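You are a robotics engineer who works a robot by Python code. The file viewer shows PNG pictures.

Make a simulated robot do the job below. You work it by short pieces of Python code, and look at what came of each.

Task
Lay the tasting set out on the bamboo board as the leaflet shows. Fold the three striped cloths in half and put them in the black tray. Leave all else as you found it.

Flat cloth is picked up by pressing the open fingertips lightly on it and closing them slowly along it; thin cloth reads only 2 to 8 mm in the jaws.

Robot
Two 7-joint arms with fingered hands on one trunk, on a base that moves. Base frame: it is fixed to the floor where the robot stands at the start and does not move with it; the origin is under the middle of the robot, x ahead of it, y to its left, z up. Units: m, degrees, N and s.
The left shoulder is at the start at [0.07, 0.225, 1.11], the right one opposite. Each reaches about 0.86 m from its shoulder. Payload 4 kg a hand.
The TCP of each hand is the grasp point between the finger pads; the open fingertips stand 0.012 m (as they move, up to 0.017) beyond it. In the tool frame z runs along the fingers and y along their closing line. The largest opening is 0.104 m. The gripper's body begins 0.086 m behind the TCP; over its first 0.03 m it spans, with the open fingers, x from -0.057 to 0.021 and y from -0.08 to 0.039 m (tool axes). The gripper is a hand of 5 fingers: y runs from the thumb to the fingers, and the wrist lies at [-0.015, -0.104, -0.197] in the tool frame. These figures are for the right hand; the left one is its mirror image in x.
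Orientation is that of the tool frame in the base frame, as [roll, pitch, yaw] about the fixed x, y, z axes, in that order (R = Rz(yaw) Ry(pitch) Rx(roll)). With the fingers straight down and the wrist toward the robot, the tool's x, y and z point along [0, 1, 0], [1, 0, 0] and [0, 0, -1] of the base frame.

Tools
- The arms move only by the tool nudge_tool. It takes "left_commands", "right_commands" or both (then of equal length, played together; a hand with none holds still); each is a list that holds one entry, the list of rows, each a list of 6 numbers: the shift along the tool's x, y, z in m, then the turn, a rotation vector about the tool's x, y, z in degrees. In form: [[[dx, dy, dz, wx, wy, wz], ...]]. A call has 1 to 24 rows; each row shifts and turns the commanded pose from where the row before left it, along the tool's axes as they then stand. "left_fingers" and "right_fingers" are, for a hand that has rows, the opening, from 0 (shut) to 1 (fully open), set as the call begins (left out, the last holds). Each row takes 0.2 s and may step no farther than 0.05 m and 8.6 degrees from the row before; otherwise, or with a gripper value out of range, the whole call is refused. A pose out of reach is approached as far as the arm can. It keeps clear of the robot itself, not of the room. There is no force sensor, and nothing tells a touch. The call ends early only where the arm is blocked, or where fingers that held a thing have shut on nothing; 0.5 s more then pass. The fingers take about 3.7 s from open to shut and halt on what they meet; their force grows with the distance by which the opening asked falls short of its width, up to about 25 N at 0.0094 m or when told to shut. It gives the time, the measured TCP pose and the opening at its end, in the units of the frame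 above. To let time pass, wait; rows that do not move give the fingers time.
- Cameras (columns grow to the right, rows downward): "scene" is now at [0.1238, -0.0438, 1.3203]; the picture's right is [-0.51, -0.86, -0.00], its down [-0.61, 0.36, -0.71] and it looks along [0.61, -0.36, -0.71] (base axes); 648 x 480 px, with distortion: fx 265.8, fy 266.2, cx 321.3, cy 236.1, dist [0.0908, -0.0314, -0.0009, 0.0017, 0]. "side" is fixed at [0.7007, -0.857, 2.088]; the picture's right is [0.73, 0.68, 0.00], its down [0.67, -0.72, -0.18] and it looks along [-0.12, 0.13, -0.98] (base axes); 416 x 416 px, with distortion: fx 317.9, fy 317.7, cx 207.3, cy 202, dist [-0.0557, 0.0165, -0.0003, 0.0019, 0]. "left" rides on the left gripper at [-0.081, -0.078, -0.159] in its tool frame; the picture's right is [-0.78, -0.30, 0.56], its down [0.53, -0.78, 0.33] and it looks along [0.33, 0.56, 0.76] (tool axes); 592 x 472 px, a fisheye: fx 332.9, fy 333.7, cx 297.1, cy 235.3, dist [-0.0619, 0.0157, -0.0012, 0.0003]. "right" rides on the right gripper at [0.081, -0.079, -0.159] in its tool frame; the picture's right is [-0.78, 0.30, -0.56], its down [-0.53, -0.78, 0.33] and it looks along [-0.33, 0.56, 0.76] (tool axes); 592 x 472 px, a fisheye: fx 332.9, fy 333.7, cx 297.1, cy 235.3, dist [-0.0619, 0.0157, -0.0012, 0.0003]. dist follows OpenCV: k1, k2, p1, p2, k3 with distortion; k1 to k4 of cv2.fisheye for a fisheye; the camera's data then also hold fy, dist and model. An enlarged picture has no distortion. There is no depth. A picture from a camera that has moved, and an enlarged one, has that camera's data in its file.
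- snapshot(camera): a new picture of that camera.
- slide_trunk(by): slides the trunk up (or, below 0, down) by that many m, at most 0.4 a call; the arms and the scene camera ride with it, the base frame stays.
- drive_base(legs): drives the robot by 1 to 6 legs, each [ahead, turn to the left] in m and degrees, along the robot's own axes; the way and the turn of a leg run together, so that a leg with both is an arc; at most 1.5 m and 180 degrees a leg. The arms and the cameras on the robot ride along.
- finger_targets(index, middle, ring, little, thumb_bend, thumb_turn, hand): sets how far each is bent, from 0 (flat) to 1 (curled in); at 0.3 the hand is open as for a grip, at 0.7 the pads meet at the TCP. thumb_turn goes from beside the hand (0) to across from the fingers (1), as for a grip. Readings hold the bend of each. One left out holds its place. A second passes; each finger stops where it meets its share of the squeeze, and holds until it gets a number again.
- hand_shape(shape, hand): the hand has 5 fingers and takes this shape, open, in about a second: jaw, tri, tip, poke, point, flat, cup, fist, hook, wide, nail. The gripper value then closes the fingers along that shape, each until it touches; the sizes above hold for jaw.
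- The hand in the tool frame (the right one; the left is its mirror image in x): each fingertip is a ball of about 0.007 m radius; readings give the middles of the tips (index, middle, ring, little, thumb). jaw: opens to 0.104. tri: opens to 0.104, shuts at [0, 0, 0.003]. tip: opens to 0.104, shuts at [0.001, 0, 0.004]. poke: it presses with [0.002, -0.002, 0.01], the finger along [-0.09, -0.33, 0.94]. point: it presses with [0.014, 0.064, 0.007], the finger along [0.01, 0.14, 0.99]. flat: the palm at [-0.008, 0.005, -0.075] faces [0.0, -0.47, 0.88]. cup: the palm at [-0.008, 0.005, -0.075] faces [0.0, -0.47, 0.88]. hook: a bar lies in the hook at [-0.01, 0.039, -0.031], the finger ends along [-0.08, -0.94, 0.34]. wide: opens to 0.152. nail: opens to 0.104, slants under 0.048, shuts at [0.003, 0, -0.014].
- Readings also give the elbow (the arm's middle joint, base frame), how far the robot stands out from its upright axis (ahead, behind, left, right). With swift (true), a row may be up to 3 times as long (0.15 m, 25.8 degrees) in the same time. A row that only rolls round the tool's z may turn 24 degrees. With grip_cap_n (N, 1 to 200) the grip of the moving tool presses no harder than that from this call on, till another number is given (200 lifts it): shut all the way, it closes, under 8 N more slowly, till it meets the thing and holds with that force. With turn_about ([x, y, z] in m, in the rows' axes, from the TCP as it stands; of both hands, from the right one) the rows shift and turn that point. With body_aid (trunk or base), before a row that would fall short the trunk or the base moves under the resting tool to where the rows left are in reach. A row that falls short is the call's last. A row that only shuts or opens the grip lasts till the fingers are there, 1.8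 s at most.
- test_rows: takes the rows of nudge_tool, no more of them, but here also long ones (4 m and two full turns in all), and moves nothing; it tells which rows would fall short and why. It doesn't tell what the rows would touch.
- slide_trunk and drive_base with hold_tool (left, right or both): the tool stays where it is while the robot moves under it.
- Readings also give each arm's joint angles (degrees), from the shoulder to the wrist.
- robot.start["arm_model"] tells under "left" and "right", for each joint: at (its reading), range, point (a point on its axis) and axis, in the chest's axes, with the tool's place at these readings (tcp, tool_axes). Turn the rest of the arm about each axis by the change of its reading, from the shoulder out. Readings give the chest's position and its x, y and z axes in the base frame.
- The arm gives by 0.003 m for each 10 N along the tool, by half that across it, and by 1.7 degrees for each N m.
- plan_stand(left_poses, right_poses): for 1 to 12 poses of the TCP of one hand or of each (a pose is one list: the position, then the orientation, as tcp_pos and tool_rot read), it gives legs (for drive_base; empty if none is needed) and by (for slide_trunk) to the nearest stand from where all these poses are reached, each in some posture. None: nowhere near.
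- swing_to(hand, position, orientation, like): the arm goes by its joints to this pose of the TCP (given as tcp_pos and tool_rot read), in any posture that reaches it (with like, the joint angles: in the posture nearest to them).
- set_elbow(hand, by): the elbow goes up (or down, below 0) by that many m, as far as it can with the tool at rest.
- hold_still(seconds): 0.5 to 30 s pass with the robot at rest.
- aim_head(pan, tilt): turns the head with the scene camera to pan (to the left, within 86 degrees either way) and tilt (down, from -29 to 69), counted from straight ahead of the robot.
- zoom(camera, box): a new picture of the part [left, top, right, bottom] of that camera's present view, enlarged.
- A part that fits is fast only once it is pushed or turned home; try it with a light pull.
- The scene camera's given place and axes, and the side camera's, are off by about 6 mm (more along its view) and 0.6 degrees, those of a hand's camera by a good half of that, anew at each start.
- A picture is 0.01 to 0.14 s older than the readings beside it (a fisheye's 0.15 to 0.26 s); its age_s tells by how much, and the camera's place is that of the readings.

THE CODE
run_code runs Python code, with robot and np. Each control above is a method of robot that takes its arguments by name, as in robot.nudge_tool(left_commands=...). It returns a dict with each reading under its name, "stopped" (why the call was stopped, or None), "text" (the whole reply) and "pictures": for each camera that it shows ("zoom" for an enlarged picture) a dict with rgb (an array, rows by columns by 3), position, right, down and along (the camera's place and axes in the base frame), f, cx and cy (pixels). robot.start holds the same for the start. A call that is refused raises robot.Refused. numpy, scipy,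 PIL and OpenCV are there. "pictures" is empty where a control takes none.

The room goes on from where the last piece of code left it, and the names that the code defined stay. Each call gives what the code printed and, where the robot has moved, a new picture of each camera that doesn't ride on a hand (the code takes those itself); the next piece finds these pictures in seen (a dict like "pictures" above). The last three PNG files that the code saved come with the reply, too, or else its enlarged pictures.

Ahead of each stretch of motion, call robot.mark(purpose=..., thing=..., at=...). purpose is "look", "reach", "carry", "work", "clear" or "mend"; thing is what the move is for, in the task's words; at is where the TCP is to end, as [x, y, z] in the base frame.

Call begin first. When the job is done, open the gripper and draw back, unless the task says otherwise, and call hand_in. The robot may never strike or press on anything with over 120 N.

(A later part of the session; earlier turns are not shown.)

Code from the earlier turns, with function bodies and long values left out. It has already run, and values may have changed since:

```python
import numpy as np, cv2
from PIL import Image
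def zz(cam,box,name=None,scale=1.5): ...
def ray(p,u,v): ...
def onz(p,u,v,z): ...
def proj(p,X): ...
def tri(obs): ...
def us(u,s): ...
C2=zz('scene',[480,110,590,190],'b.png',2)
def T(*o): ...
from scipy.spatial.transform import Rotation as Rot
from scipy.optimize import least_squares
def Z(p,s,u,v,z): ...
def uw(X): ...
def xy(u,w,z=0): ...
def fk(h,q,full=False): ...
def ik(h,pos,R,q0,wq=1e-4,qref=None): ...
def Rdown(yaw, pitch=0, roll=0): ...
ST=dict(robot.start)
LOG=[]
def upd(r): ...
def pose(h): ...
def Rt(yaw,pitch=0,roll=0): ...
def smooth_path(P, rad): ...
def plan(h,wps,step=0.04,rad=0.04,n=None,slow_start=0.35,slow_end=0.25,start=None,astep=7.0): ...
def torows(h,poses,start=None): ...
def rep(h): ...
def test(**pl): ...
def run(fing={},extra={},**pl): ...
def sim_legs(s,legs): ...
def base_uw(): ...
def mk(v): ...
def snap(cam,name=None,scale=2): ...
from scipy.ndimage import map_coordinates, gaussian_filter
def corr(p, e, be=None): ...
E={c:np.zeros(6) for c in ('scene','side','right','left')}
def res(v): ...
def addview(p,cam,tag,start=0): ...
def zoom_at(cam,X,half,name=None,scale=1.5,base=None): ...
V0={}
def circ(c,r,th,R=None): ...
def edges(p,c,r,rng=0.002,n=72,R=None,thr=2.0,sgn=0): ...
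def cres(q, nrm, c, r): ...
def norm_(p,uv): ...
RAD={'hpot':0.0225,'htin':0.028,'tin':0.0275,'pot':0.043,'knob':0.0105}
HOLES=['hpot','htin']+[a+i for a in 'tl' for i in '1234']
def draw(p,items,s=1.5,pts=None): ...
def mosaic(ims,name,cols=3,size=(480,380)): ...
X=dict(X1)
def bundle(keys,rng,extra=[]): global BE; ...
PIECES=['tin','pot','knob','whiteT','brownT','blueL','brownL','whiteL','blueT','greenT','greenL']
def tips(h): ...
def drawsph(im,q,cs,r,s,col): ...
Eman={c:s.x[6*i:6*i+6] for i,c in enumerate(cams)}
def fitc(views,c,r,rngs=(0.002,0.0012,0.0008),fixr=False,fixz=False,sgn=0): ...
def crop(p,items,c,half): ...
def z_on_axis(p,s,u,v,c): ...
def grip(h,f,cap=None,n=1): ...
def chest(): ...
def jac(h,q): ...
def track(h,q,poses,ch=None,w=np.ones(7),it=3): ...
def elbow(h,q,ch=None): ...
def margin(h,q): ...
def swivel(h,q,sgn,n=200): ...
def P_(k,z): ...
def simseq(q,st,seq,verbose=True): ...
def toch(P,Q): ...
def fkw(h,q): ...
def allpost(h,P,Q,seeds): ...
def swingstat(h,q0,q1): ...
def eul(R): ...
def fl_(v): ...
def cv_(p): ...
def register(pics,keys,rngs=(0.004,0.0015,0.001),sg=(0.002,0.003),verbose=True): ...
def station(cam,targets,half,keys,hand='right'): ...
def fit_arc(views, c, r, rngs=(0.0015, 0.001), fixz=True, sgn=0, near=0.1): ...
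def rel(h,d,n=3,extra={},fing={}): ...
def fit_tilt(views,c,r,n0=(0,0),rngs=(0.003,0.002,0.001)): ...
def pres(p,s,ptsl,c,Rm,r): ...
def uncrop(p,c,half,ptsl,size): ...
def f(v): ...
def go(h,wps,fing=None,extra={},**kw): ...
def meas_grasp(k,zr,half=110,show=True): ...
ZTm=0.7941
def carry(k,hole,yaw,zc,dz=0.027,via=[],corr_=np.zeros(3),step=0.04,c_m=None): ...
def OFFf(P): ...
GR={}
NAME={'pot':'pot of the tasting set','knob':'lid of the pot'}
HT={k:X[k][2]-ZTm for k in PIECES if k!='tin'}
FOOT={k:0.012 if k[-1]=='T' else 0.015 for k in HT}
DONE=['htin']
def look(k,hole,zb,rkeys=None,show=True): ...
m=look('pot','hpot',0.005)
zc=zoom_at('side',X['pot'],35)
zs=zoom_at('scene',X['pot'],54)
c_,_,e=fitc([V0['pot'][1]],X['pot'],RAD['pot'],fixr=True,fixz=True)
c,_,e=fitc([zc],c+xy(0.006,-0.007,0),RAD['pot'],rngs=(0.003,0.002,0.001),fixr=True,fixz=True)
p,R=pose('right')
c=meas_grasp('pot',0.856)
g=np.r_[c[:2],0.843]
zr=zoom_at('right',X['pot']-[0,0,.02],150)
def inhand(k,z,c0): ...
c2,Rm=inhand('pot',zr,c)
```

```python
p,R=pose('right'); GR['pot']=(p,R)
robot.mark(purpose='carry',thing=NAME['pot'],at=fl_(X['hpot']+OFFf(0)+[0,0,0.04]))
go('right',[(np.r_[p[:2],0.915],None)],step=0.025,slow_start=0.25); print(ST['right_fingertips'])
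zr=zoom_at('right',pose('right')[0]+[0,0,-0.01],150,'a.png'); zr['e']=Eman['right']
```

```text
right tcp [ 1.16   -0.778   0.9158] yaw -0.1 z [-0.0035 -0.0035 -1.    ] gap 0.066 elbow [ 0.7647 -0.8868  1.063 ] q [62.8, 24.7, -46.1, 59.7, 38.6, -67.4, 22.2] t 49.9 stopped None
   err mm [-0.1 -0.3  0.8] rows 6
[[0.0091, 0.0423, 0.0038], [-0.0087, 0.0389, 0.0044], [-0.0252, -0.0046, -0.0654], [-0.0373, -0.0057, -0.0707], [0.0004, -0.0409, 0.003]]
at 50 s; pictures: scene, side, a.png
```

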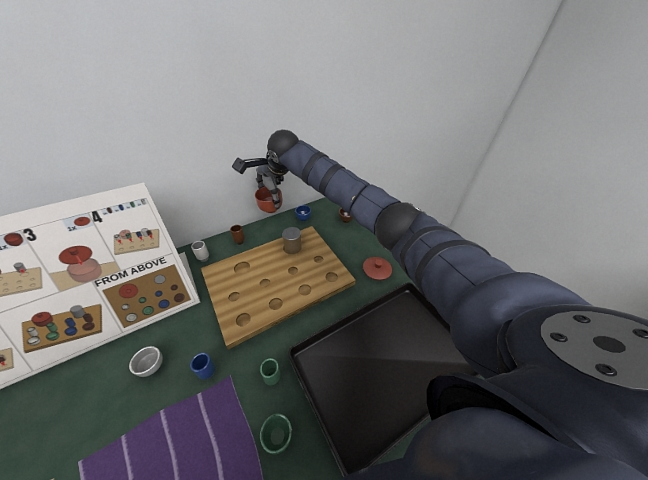

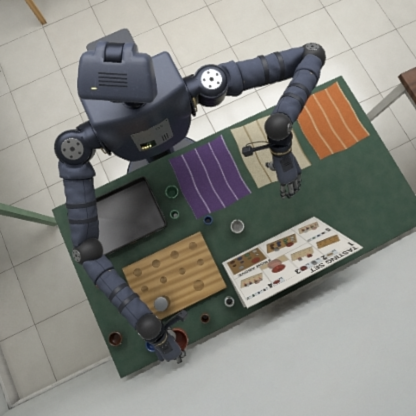

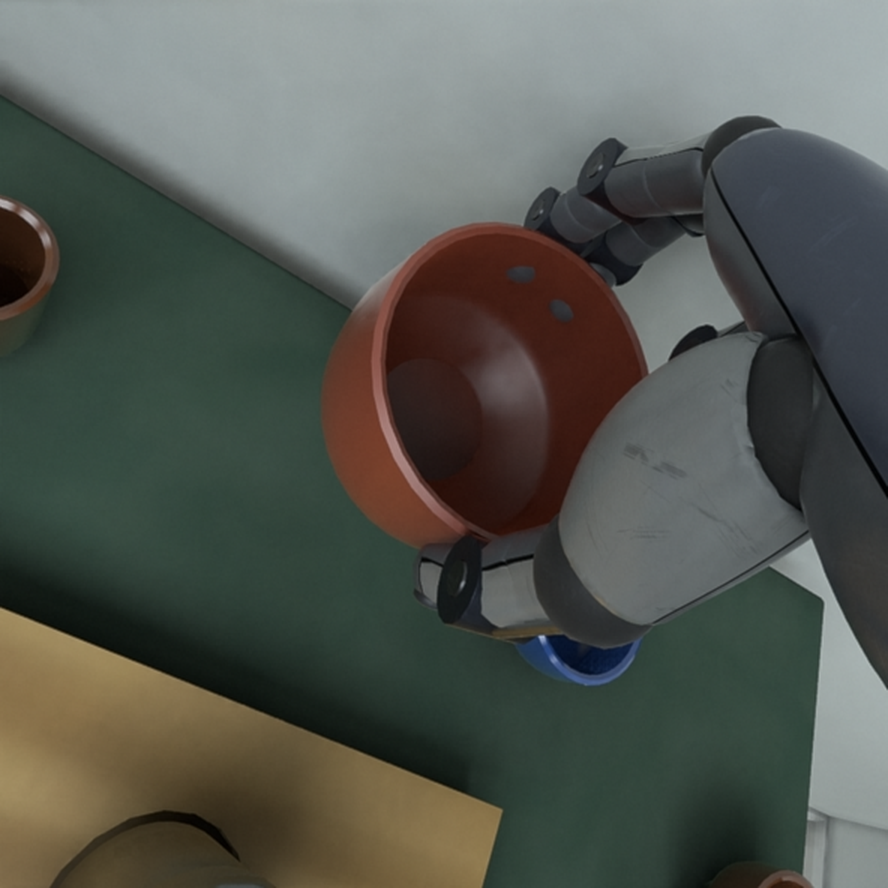

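```python
RIN={}; DIN={}
for k in PIECES[3:]+['pot']:
    c0=X[k] if k!='pot' else X['pot']-xy(0.0061,-0.0111,0)
    ci,ri,e=fitc(V0[k],c0,RAD[k]-0.0032,rngs=(0.0012,0.001,0.0007)); print(k,(uw(ci-c0)*1000).round(1),round(ri,4),'%.2f'%e); RIN[k]=ri; DIN[k]=ci[2]-c0[2]
def fit_rim(views,c,k,Rm=np.eye(3),rngs=(0.0012,0.001,0.0007),coarse=0.004,tiltsig=0.1,zsig=0.003):
    circs=[(RAD[k],0),(RIN[k],DIN[k])]; rv=Rot.from_matrix(Rm).as_rotvec()[:2]; c=np.array(c); z0=c[2]
    if coarse:
        p=views[0]; q=cv_(p); edges(p,c,RAD[k]); g=p['_g']
        gm=np.sqrt((np.gradient(g,axis=0)**2+np.gradient(g,axis=1)**2).sum(2)); gm=gaussian_filter(np.minimum(gm,6),1.0)
        th=np.linspace(0,2*np.pi,90,endpoint=False); best=(-1,c)
        for dx in np.arange(-coarse,coarse+1e-9,0.0005):
            for dy in np.arange(-coarse,coarse+1e-9,0.0005):
                P=np.concatenate([circ(c+[dx,dy,dz],r,th,Rm) for r,dz in circs]); sc=map_coordinates(gm,proj(q,P)[:,::-1].T,order=1).mean()
                if sc>best[0]: best=(sc,c+[dx,dy,0])
        c=best[1]
    v=np.r_[c,rv]
    for rng in rngs:
        Rm=Rot.from_rotvec([v[3],v[4],0]).as_matrix()
        obs=[(cv_(p),norm_(p,e),r,dz) for p in views for r,dz in circs for e in [edges(p,v[:3]+Rm[:,2]*dz,r,rng,R=Rm)] if len(e)>8]
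        def f(v):
            Rm=Rot.from_rotvec([v[3],v[4],0]).as_matrix(); out=[v[3:]/tiltsig,[(v[2]-z0)/zsig]]
            for q,nm,r,dz in obs:
                q2={a:Rm.T@q[a] for a in ('right','down','along')}; q2['position']=Rm.T@(q['position']-v[:3])
                out.append(cres(q2,nm,np.array([0,0,dz]),r)/0.0002)
            return np.concatenate(out)
        s=least_squares(f,v,loss='cauchy',x_scale=[.001]*3+[.02]*2); v=s.x
    return v[:3],Rot.from_rotvec([v[3],v[4],0]).as_matrix(),np.median(abs(s.fun))*.2
def inhand(k,dz,show=True):
    p,R=pose('right'); z=zoom_at('right',p+[0,0,dz-0.01],140); z['e']=Eman['right']
    c2,Rm,e=fit_rim([z],p+[0,0,dz],k)
    print('in hand',(R.T@(c2-p)*1000).round(1),'tilt',np.degrees((R.T@Rm[:,2])[:2]).round(1),'%.2f'%e)
    if show: Image.fromarray(draw(z,[(c2,RAD[k],Rm),(c2,RIN[k],Rm)],1.5)).save('b.png')
    return R.T@(c2-p),R.T@Rm[:,2]
ih=inhand('pot',0.0135)
```

```text
whiteT [-0.1 -0.   0.1] 0.0139 0.01
brownT [0. 0. 0.] 0.014 0.10
blueL [ 0.  -0.  -0.2] 0.0231 0.08
brownL [ 0.   0.  -0.1] 0.0231 0.12
whiteL [-0.1 -0.   0.2] 0.023 0.10
blueT [ 0.  0. -0.] 0.014 0.09
greenT [ 0.  0. -0.] 0.014 0.07
greenL [-0.   0.   0.1] 0.023 0.07
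pot [ 0. -0.  0.] 0.0361 0.13
in hand [  1.9   1.8 -14. ] tilt [0.9 0.1] 0.07
at 50 s; pictures: b.png
```

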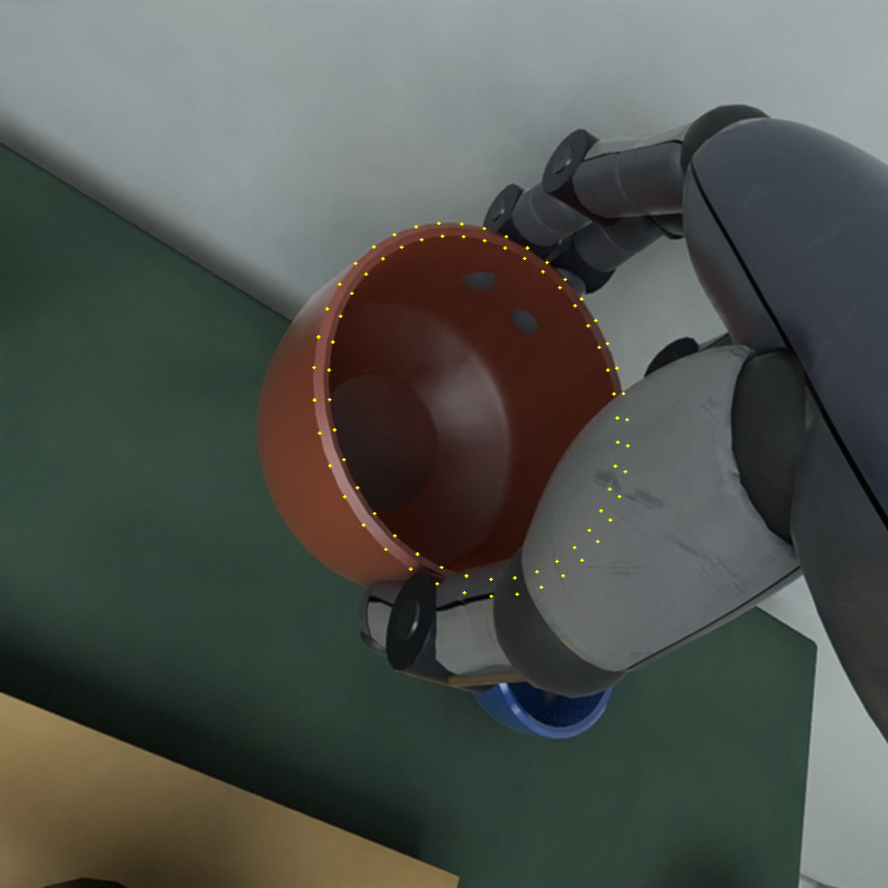

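```python
z=dict(m['pr'][0]); z['e']=Eman['right']
ch,_,e=fitc([z],X['hpot']+OFFf(0),RAD['hpot'],rngs=(0.004,0.002,0.001),fixr=True,sgn=1); print('hole by hand cam',(uw(ch-X['hpot'])*1000).round(1),e)
ch,_,e=fitc([z],np.r_[ch[:2],0.8195],RAD['hpot'],rngs=(0.002,0.001),fixr=True,fixz=True,sgn=1); print('hole by hand cam',(uw(ch-X['hpot'])*1000).round(1),e)
def look(k,hole,zb,rkeys=None,show=True,H=None):
    H=HT[k] if H is None else H
    free=[h for h in HOLES if h not in DONE and h!=hole]
    ctop=np.r_[X[hole][:2],X[hole][2]+zb+H]; mid=ctop-[0,0,H/2]
    b=snap('right'); q=corr(b,E['right'])
    vis=[h for h in (rkeys or free) if h in X and (lambda a:20<a[0]<400 and 20<a[1]<450)(proj(q,X[h])[0])]
    pr=[zoom_at('right',mid,110 if k!='pot' else 140,base=b)]+[zoom_at('right',X[h],90,base=b) for h in vis[:4]]
    if vis: register(pr,vis,rngs=(0.005,0.003,0.0015,0.001)); print(vis)
    ps=station('scene',[mid,X['t2'],X['l3']],54,free+['tin'])
    zc=zoom_at('side',mid,35)
    c2,Rm,e=fit_rim([pr[0]],ctop,k,zsig=0.001); cb=c2-H*Rm[:,2]
    print('right: top',(uw(c2-ctop)*1000).round(1),'tilt',np.degrees(uw(Rm[:,2])[:2]).round(1),'bottom',(uw(cb-X[hole])*1000).round(1),'%.2f'%e)
    c3,Rm3,e=fit_rim([ps[0]],c2,k,Rm,coarse=0.002,zsig=0.0003,tiltsig=0.02); cb3=c3-H*Rm3[:,2]
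    print('scene: top',(uw(c3-ctop)*1000).round(1),'tilt',np.degrees(uw(Rm3[:,2])[:2]).round(1),'bottom',(uw(cb3-X[hole])*1000).round(1),'%.2f'%e)
    if show: mosaic([np.clip(crop(p,[(c2,RAD[k],Rm),(cb,FOOT[k],Rm),(X[hole],RAD[hole])],mid,max(0.04,RAD[k]*1.45))*1.3,0,255).astype(np.uint8) for p in (pr[0],ps[0],zc)],'a.png',3,(600,600))
    return dict(c=c2,Rm=Rm,cb=cb,pr=pr,ps=ps,zc=zc,c3=c3,cb3=cb3)
foot=ih[0]-HT['pot']*ih[1]; R=Rt(0)
hov=np.r_[(ch-R@foot)[:2],GR['pot'][0][2]+0.027]; p,_=pose('right')
go('right',[(np.r_[hov[:2],0.915],R),(hov,None)],rad=0.03,step=0.035,slow_end=0.15)
m=look('pot','hpot',0.005)
```

```text
hole by hand cam [-3.7  1.7  1.7] 0.06966352199299411
hole by hand cam [-4.3  2.4  3.4] 0.16994849029271897
right tcp [ 1.0297 -0.6311  0.8686] yaw 0.3 z [-0.      0.0017 -1.    ] gap 0.066 elbow [ 0.7255 -0.874   0.994 ] q [48.2, 22.7, -53.3, 93.0, 23.0, -81.6, 49.6] t 52.4 stopped None
   err mm [-0.4 -0.4 -0.4] rows 10
reg right 8 med 0.04 mm [-2.1 -4.2  2.5] [ 0.    0.21 -0.04]
['t1', 't2', 't3']
reg scene 15 med 0.00 mm [-0.5 -0.  -0.1] [ 0.    0.03 -0.03]
right: top [-0.6  1.5  0.8] tilt [0.4 0.8] bottom [-1.   0.7  5.8] 0.07
scene: top [-1.6  1.4  0.7] tilt [0.4 0.8] bottom [-2.   0.5  5.7] 0.11
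at 52 s; pictures: scene, side, a.png
```

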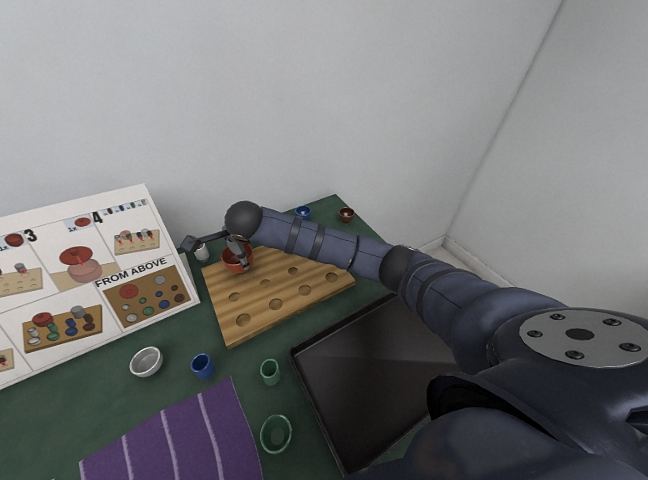

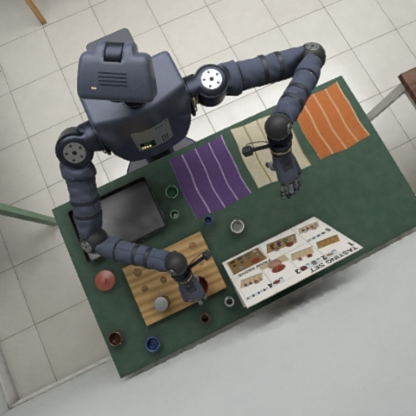

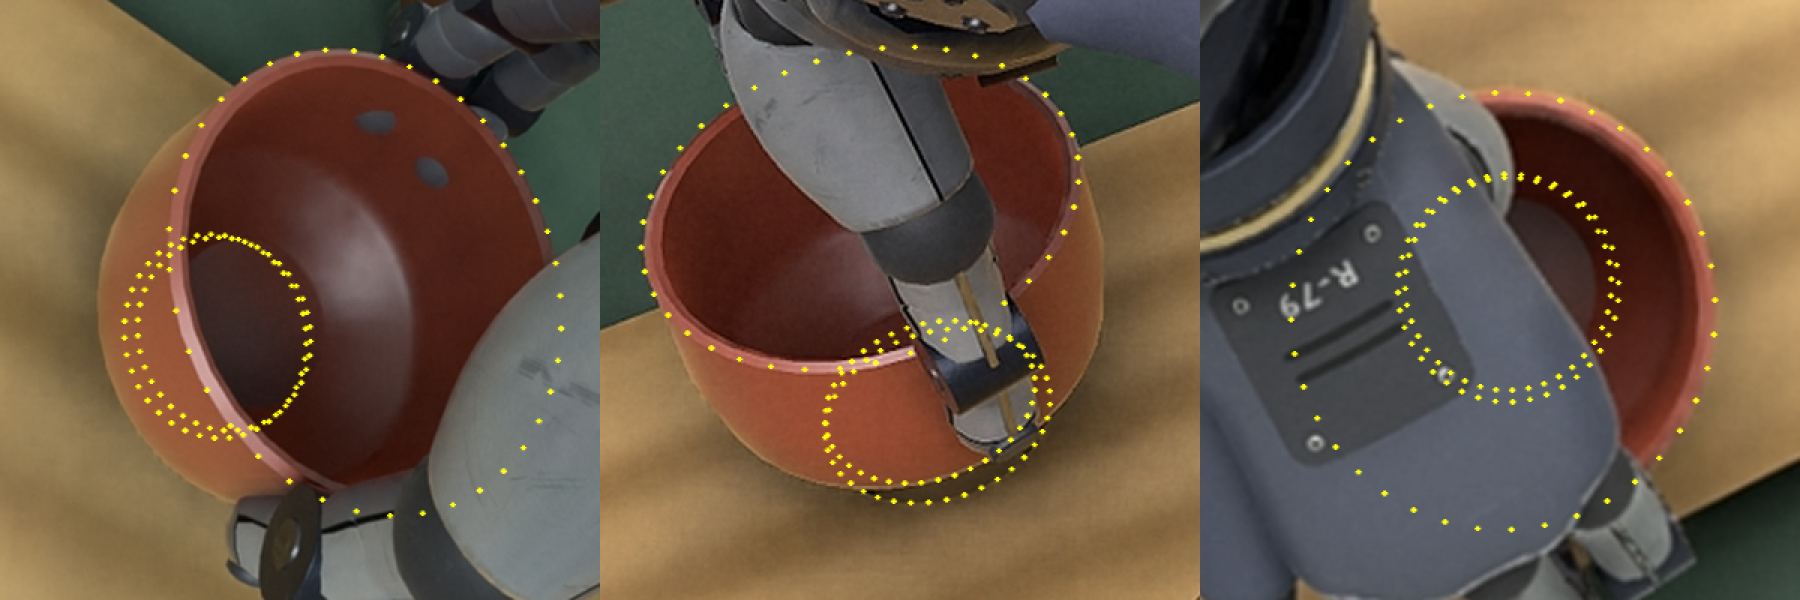

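```python
rel('right',xy(0.0009,-0.0004,-0.0111),n=4)
m=look('pot','hpot',-0.006)
```

```text
right tcp [ 1.0307 -0.6317  0.8583] yaw 0.3 z [ 0.0017  0.0018 -1.    ] gap 0.066 elbow [ 0.7233 -0.8738  0.99  ] q [47.4, 22.6, -53.6, 92.1, 22.3, -80.1, 49.6] t 53.6 stopped None
   err mm [ 0.1 -0.2  0.8] rows 4
reg right 8 med 0.04 mm [-2.9 -3.8  2.7] [ 0.01  0.26 -0.07]
['t1', 't2', 't3']
reg scene 15 med 0.00 mm [-0.6 -0.2 -0.2] [-0.02  0.04 -0.03]
right: top [0. 1. 1.] tilt [0.4 0.4] bottom [-0.3  0.5 -5. ] 0.07
scene: top [-0.2  0.4  1.1] tilt [0.2 0.1] bottom [-0.4  0.3 -4.9] 0.11
at 54 s; pictures: scene, side, a.png
```

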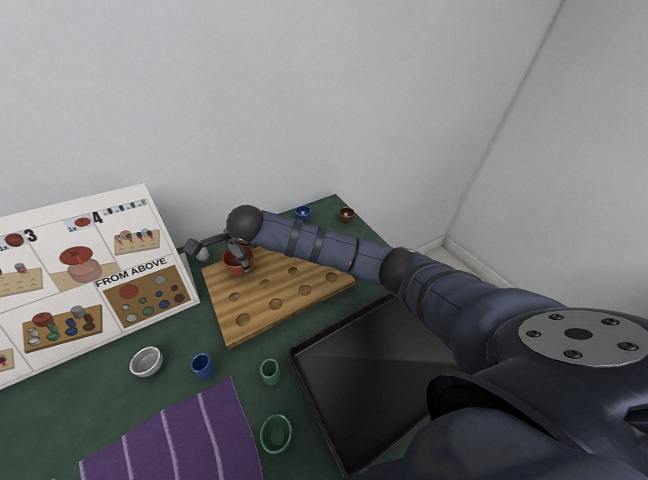

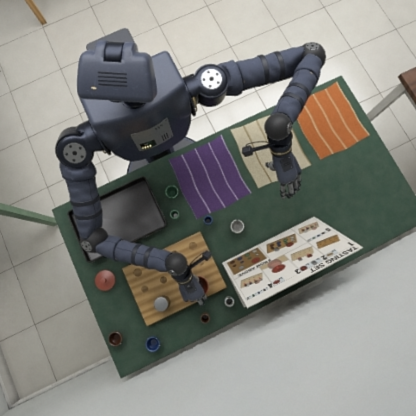

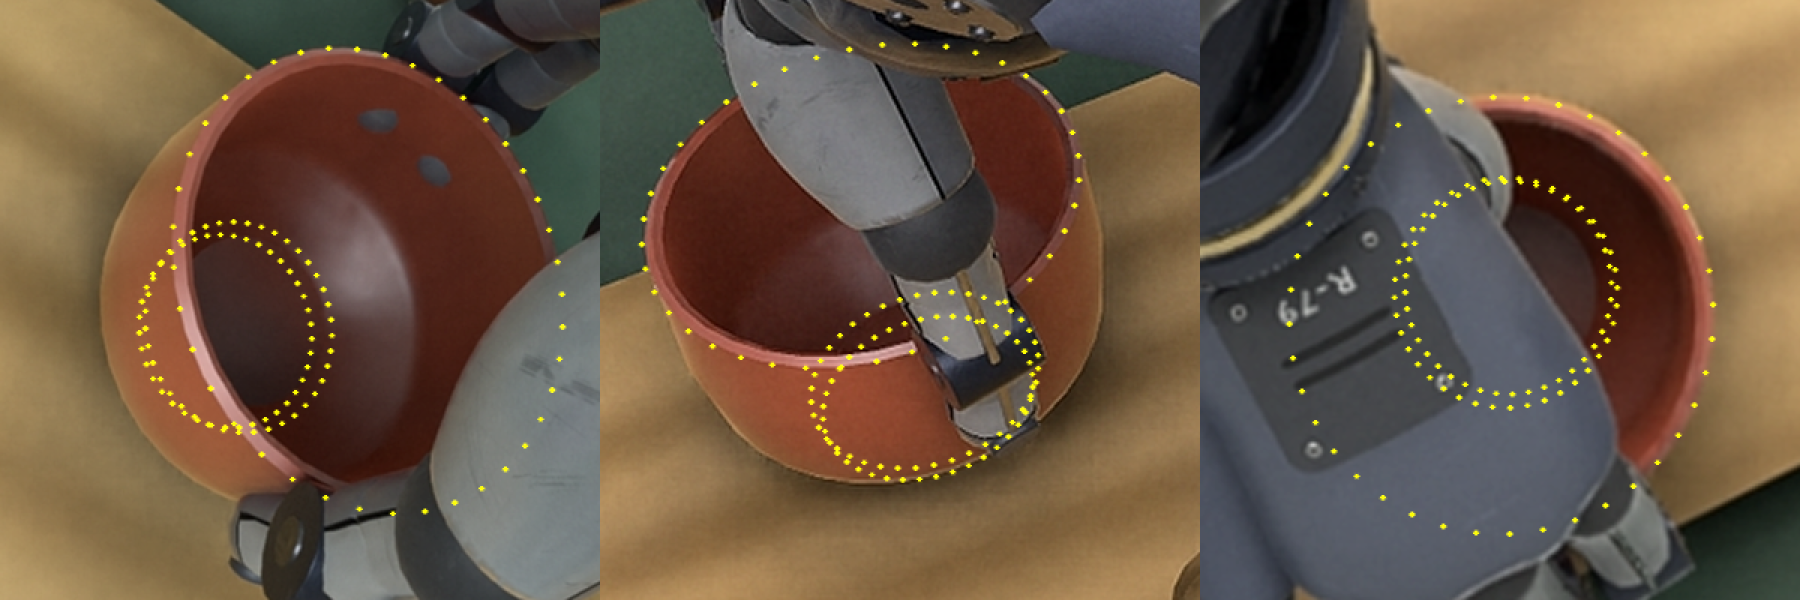

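```python
cpot=m['c'].copy()
kb=np.r_[X['knob'][:2],0]
for z_,r_ in [(0.812,0.009),(0.802,0.039)]:
    c_,r2,e=fitc([V0['knob'][0],V0['knob'][2],c2_] if False else [V0['knob'][0],V0['knob'][2]],kb+[0,0,z_],r_,rngs=(0.002,0.001)); print(uw(c_),r2,e)
c2p=dict(C2,cam='scene',start=1)
its=[(X['knob'],RAD['knob']),(kb+[0,0,0.812],0.009),(kb+[0,0,0.8015],0.039),(kb+[0,0,ZTm],0.034)]
mosaic([np.clip(crop(p_,its,kb+[0,0,0.81],h_)*1.4,0,255).astype(np.uint8) for p_,h_ in ((c2p,0.055),(V0['knob'][0],0.045))],'a.png',2,(800,800))
def sim(h,wps,q=None,start=None,label=''):
    q=ST[h+'_joint angles'] if q is None else q
    o=track(h,q,plan(h,wps,start=start,step=0.025,astep=5,slow_start=1,slow_end=1),it=2); Q=np.array([a for a,_ in o]); mg=np.array([margin(h,a) for a in Q]).min(0)
    print(label,'err %.4f'%max(e for _,e in o),Q[-1].round(0),'el',elbow(h,Q[-1]).round(2),'margin j%d %.0f'%(mg.argmin()+1,mg.min()),'q2max %.0f'%Q[:,1].max()); return Q[-1]
p,R=pose('right')
for yaw in (-20,0,20,40):
    g=np.r_[X['knob'][:2],0.8285]
    q1=sim('right',[(np.r_[p[:2],0.92],None),(np.r_[g[:2],0.90],Rt(yaw)),(g,None)],label=yaw)
    sim('right',[(np.r_[g[:2],0.93],None),(np.r_[p[:2],0.93],Rt(0)),(np.r_[p[:2],0.896],None)],q=q1,start=(g,Rt(yaw)),label='   back')
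```

```text
[ 0.8545 -0.961   0.8116] 0.009083070582704881 0.05614248471185023
[ 0.8545 -0.9611  0.8031] 0.040173426445919334 0.0731678583877013
-20 err 0.0000 [  3.  83. -32. 119.  31. -52.  74.] el [ 0.5  -1.09  1.14] margin j4 19 q2max 89
   back err 0.0000 [ 49.  22. -50.  94.  23. -86.  48.] el [ 0.73 -0.87  1.  ] margin j4 18 q2max 93
0 err 0.0000 [  6.  89. -38. 115.  42. -33.  52.] el [ 0.5  -1.09  1.18] margin j4 22 q2max 95
   back err 0.0000 [ 49.  21. -49.  94.  23. -86.  47.] el [ 0.73 -0.87  1.  ] margin j4 21 q2max 99
20 err 0.0000 [ 10.  89. -40. 108.  77. -24.   2.] el [ 0.5  -1.09  1.18] margin j4 26 q2max 95
   back err 0.0001 [ 49.  21. -50.  94.  23. -86.  47.] el [ 0.73 -0.87  1.  ] margin j6 25 q2max 99
40 err 0.0000 [ 12.  86. -39. 100. 109. -34. -45.] el [ 0.51 -1.09  1.16] margin j6 27 q2max 91
   back err 0.0000 [ 50.  22. -51.  94.  24. -86.  48.] el [ 0.73 -0.87  1.  ] margin j6 25 q2max 94
at 54 s; pictures: a.png
```

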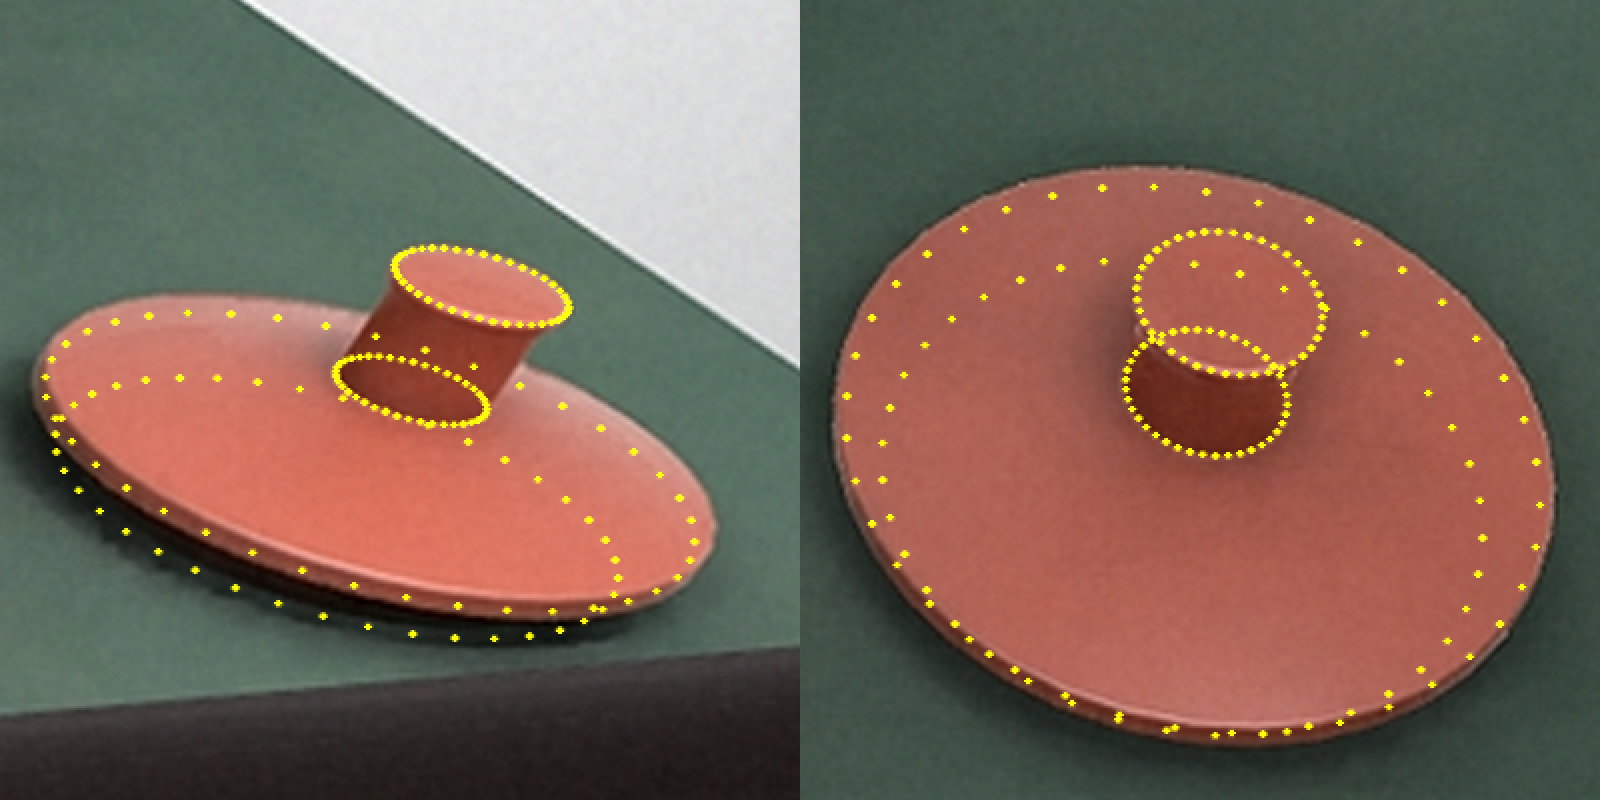

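```python
p,R=pose('right'); DONE.append('hpot')
robot.mark(purpose='clear',thing=NAME['pot'],at=fl_(p+[0,0,0.06]))
grip('right',0.9)
g=np.r_[(X['knob']+xy(-0.001,0.004))[:2],0.8285]
robot.mark(purpose='reach',thing=NAME['knob'],at=fl_(g))
go('right',[(np.r_[p[:2],0.92],None),(np.r_[(p[:2]+g[:2])/2,0.92],Rt(-5)),(np.r_[g[:2],0.885],Rt(-10))],rad=0.03,step=0.045)
c=meas_grasp('knob',0.8312)
ps_=station('scene',[X['hpot']+[0,0,0.03],X['t2'],X['l3']],54,['t1','t2','t3','l1','l2','l3','l4','t4','tin'])
zc=zoom_at('side',X['hpot']+[0,0,0.03],35)
cpot,Rm,e=fit_rim([ps_[0],zc],cpot,'pot',coarse=0.002); print('pot',(uw(cpot-X['hpot'])*1000).round(1),np.degrees(uw(Rm[:,2])[:2]).round(1),e, HT['pot']-0.006)
mosaic([crop(p_,[(cpot,RAD['pot'],Rm)],cpot-[0,0,.02],0.06) for p_ in (ps_[0],zc)],'b.png',2,(500,500))
```

```text
right tcp [ 1.0305 -0.6312  0.8583] yaw 0.3 z [ 0.0017  0.0018 -1.    ] gap 0.0945 elbow [ 0.7229 -0.8728  0.99  ] q [47.4, 22.6, -53.6, 92.1, 22.3, -80.1, 49.6] t 55.1 stopped None
   tips [[0.0088, 0.0537, 0.0038], [-0.009, 0.0548, 0.0038], [0.0002, -0.0553, 0.0029]] [0.34, 0.34, 0.97, 0.97, 0.33, 0.98]
right tcp [ 0.8528 -0.957   0.8845] yaw -9.8 z [-0.0002  0.0089 -1.    ] gap 0.0945 elbow [ 0.4988 -1.0896  1.211 ] q [8.0, 95.1, -33.4, 122.5, 44.2, -42.6, 64.2] t 57.9 stopped None
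   err mm [-0.3 -0.2 -0.5] rows 12
knob seen [ 0.8472 -0.9616  0.8312] minus model [-6.9 -0.8  3.4] e 0.21 free z [-6.7 -1.3  2.3]
reg scene 17 med 0.00 mm [-0.4 -0.  -0.2] [ 0.    0.03 -0.03]
pot [-0.3  0.5 52.8] [-0. -0.] 0.11290791031968955 0.052508095441837106
at 58 s; pictures: scene, side, a.png, b.png
```

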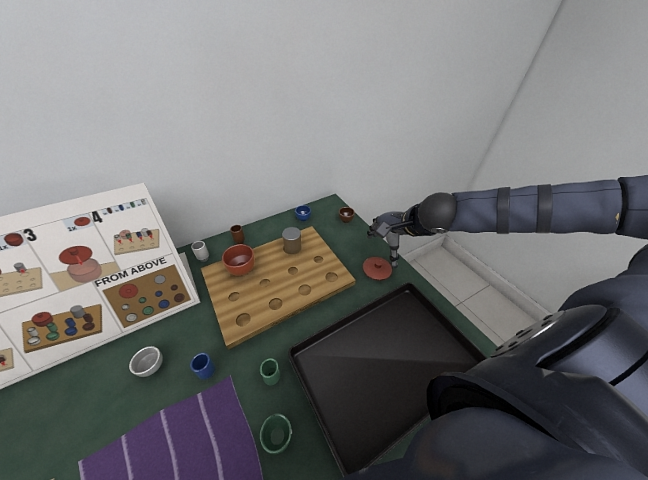

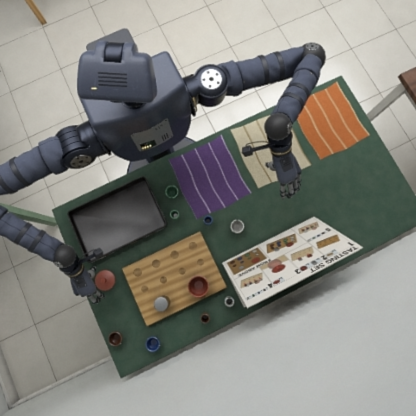

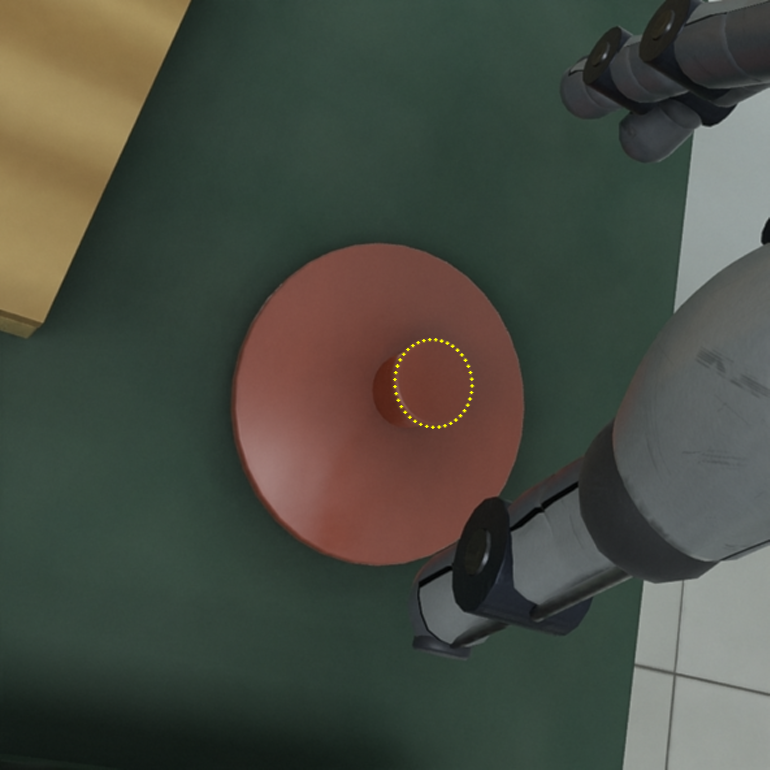

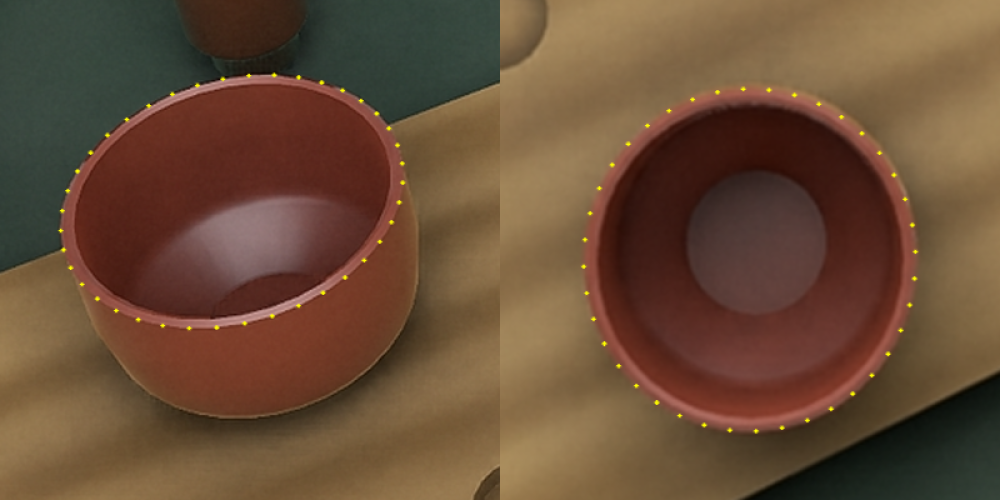

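```python
X['pot']=cpot
X['lid']=xy(0.8545,-0.9611,0.8031); RAD['lid']=0.0402
z=zoom_at('right',X['lid'],110); z['e']=Eman['right']
cl,_,e=fitc([z],np.r_[c[:2],0.8065],RAD['lid'],rngs=(0.005,0.003,0.001),fixr=True,fixz=True); print(uw(cl),(uw(cl-X['lid'])*1000).round(1),e)
cl2,_,e=fitc([z],cl,RAD['lid'],rngs=(0.001,0.001),fixr=True); print(uw(cl2),(uw(cl2-X['lid'])*1000).round(1),e)
pr_=station('right',[X['t4'],X['l3'],X['l4']],100,['t4','l4','l3','t3'])
z2=dict(z); z2['e']=pr_[0]['e']; cl3,_,e=fitc([z2],X['lid'],RAD['lid'],rngs=(0.005,0.003,0.001),fixr=True); print('registered',(uw(cl3-X['lid'])*1000).round(1),e)
Image.fromarray(draw(z,[(cl,RAD['lid']),(cl+[0,0,0.0247],0.0102)],1.5)).save('a.png')
print(ST['chest position'],ST['chest axes'],z['age_s'])
```

```text
[ 0.8477 -0.9616  0.8065] [-6.8 -0.5  3.4] 0.10551719049934849
[ 0.8482 -0.9624  0.8051] [-6.3 -1.3  2. ] 0.09057787398174362
reg right 0 med 0.00 mm [0. 0. 0.] [0. 0. 0.]
registered [-7.6 -4.8  0.2] 0.09842798348533142
[0.1988, -0.649, 1.1905] [[0.9312, -0.3645, 0.0], [0.3645, 0.9312, 0.0001], [-0.0001, -0.0001, 1.0]] 0.245
at 58 s; pictures: a.png
```

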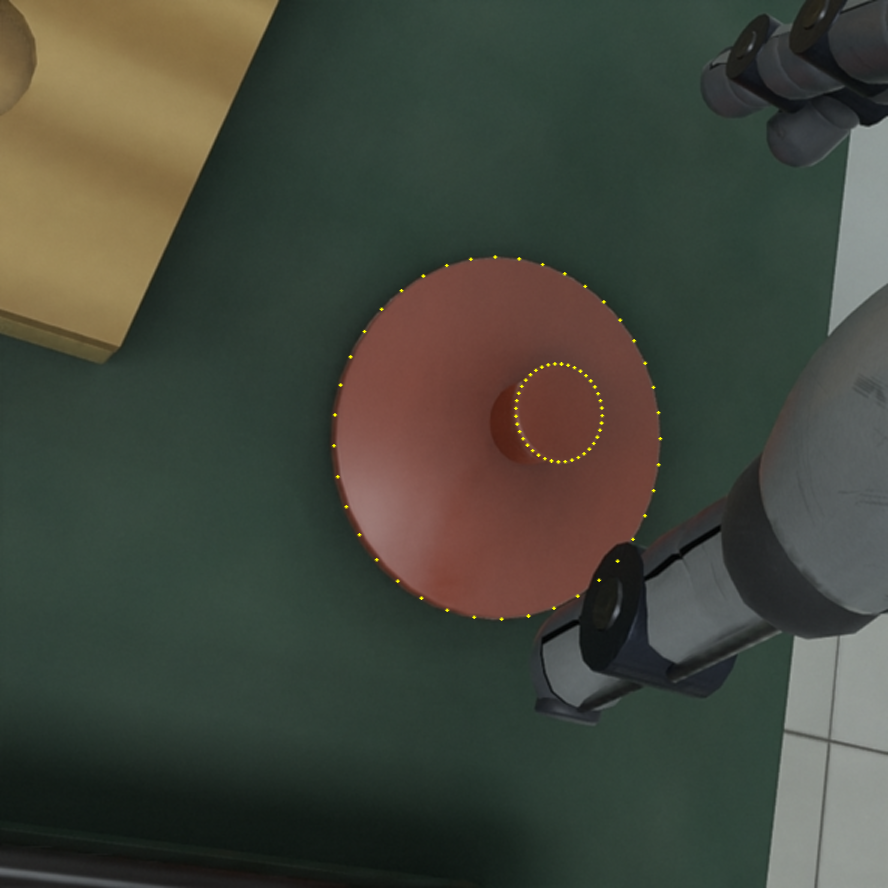

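```python
upd(robot.hold_still(seconds=0.5)); rep('right')
z=zoom_at('right',X['lid'],110); z['e']=Eman['right']
cl,_,e=fitc([z],X['lid']+xy(-.002,.003,0.0034),RAD['lid'],rngs=(0.005,0.003,0.001),fixr=True,fixz=True); print(uw(cl),(uw(cl-X['lid'])*1000).round(1),e)
cl2,_,e=fitc([z],cl,RAD['lid'],rngs=(0.001,0.001),fixr=True); print(uw(cl2),(uw(cl2-X['lid'])*1000).round(1),e)
b=snap('right'); pr_=[zoom_at('right',X[k],100,base=b) for k in ('t4','l3')]; register(pr_,['t4','l4','l3','t3'],rngs=(0.006,0.003,0.001))
Image.fromarray(draw(z,[(cl,RAD['lid']),(cl+[0,0,0.0247],0.0102)],1.5)).save('a.png')
```

```text
right tcp [ 0.8529 -0.9572  0.8844] yaw -9.8 z [-0.0005  0.0072 -1.    ] gap 0.0945 elbow [ 0.4988 -1.0896  1.21  ] q [8.0, 95.0, -33.3, 122.4, 44.2, -42.8, 64.1] t 58.4 stopped None
[ 0.852  -0.9568  0.8065] [-2.5  4.3  3.4] 0.07429650633978475
[ 0.8518 -0.9566  0.807 ] [-2.7  4.5  3.9] 0.0848015856622963
reg right 8 med 0.01 mm [-0.9 -2.4  3.4] [ 0.    0.26 -0.03]
at 58 s; pictures: scene, side, a.png
```

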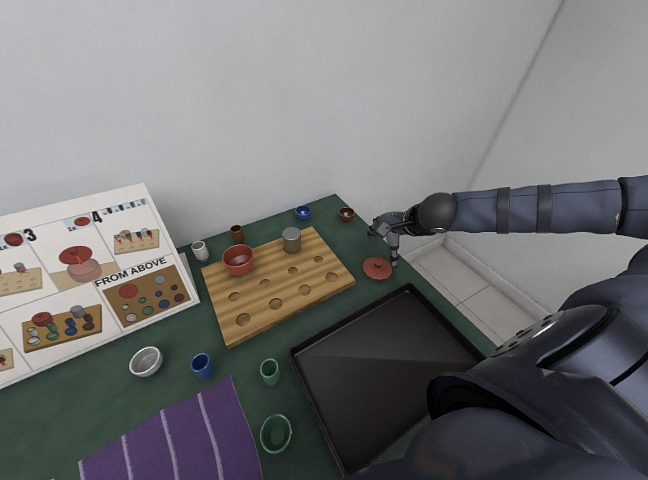

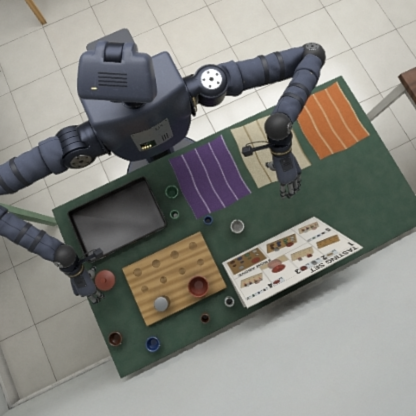

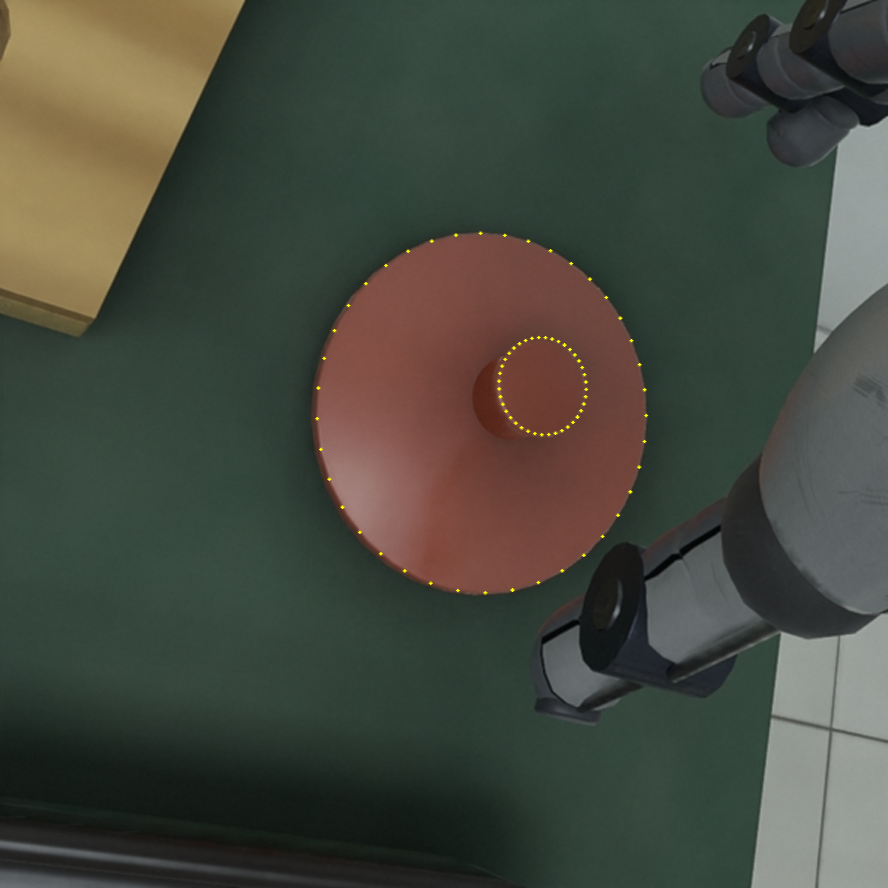

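```python
def go(h,wps,fing=None,extra={},rest=0,**kw):
    pl=plan(h,wps,**kw); pl=pl+[pl[-1]]*rest; t=robot.test_rows(**{h+'_commands':[torows(h,pl)]})
    if 'fall short' in t['text']: print(t['text']); raise RuntimeError('short')
    return run(**{h:pl},fing={} if fing is None else {h:fing},extra=extra)
CEN=np.array([0.001,0.001,0])
R=Rt(-10); g=np.r_[(cl-R@CEN)[:2],0.8285]
go('right',[(g,R)],fing=0.34,step=0.012); print(ST['right_fingertips'])
r=grip('right',0.05,10)
zr=zoom_at('right',pose('right')[0]+[0,0,-.01],130,'a.png'); zoom_at('scene',pose('right')[0],54,'b.png')
```

```text
right tcp [ 0.8519 -0.9576  0.8274] yaw -10.1 z [ 0.002   0.0014 -1.    ] gap 0.0363 elbow [ 0.5028 -1.0891  1.164 ] q [5.3, 87.1, -36.3, 118.1, 33.6, -42.1, 66.7] t 60.4 stopped None
   err mm [ 1.   0.  -1.1] rows 8
[[0.0087, 0.0252, 0.0038], [-0.0088, 0.0247, 0.0044], [-0.0248, -0.0076, -0.055], [-0.0364, -0.0078, -0.062], [0.0005, -0.0265, 0.0024]]
right tcp [ 0.8521 -0.9581  0.8283] yaw -10.2 z [ 0.0034 -0.0006 -1.    ] gap 0.0132 elbow [ 0.5028 -1.0891  1.165 ] q [5.3, 87.3, -36.3, 118.1, 33.5, -42.1, 66.9] t 61.7 stopped None
   tips [[0.0087, 0.0145, 0.0036], [-0.0093, 0.0083, 0.0011], [-0.0004, -0.0119, 0.0018]] [0.64, 0.7, 0.99, 1.0, 0.65, 1.0]
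at 62 s; pictures: scene, side, a.png, b.png
```

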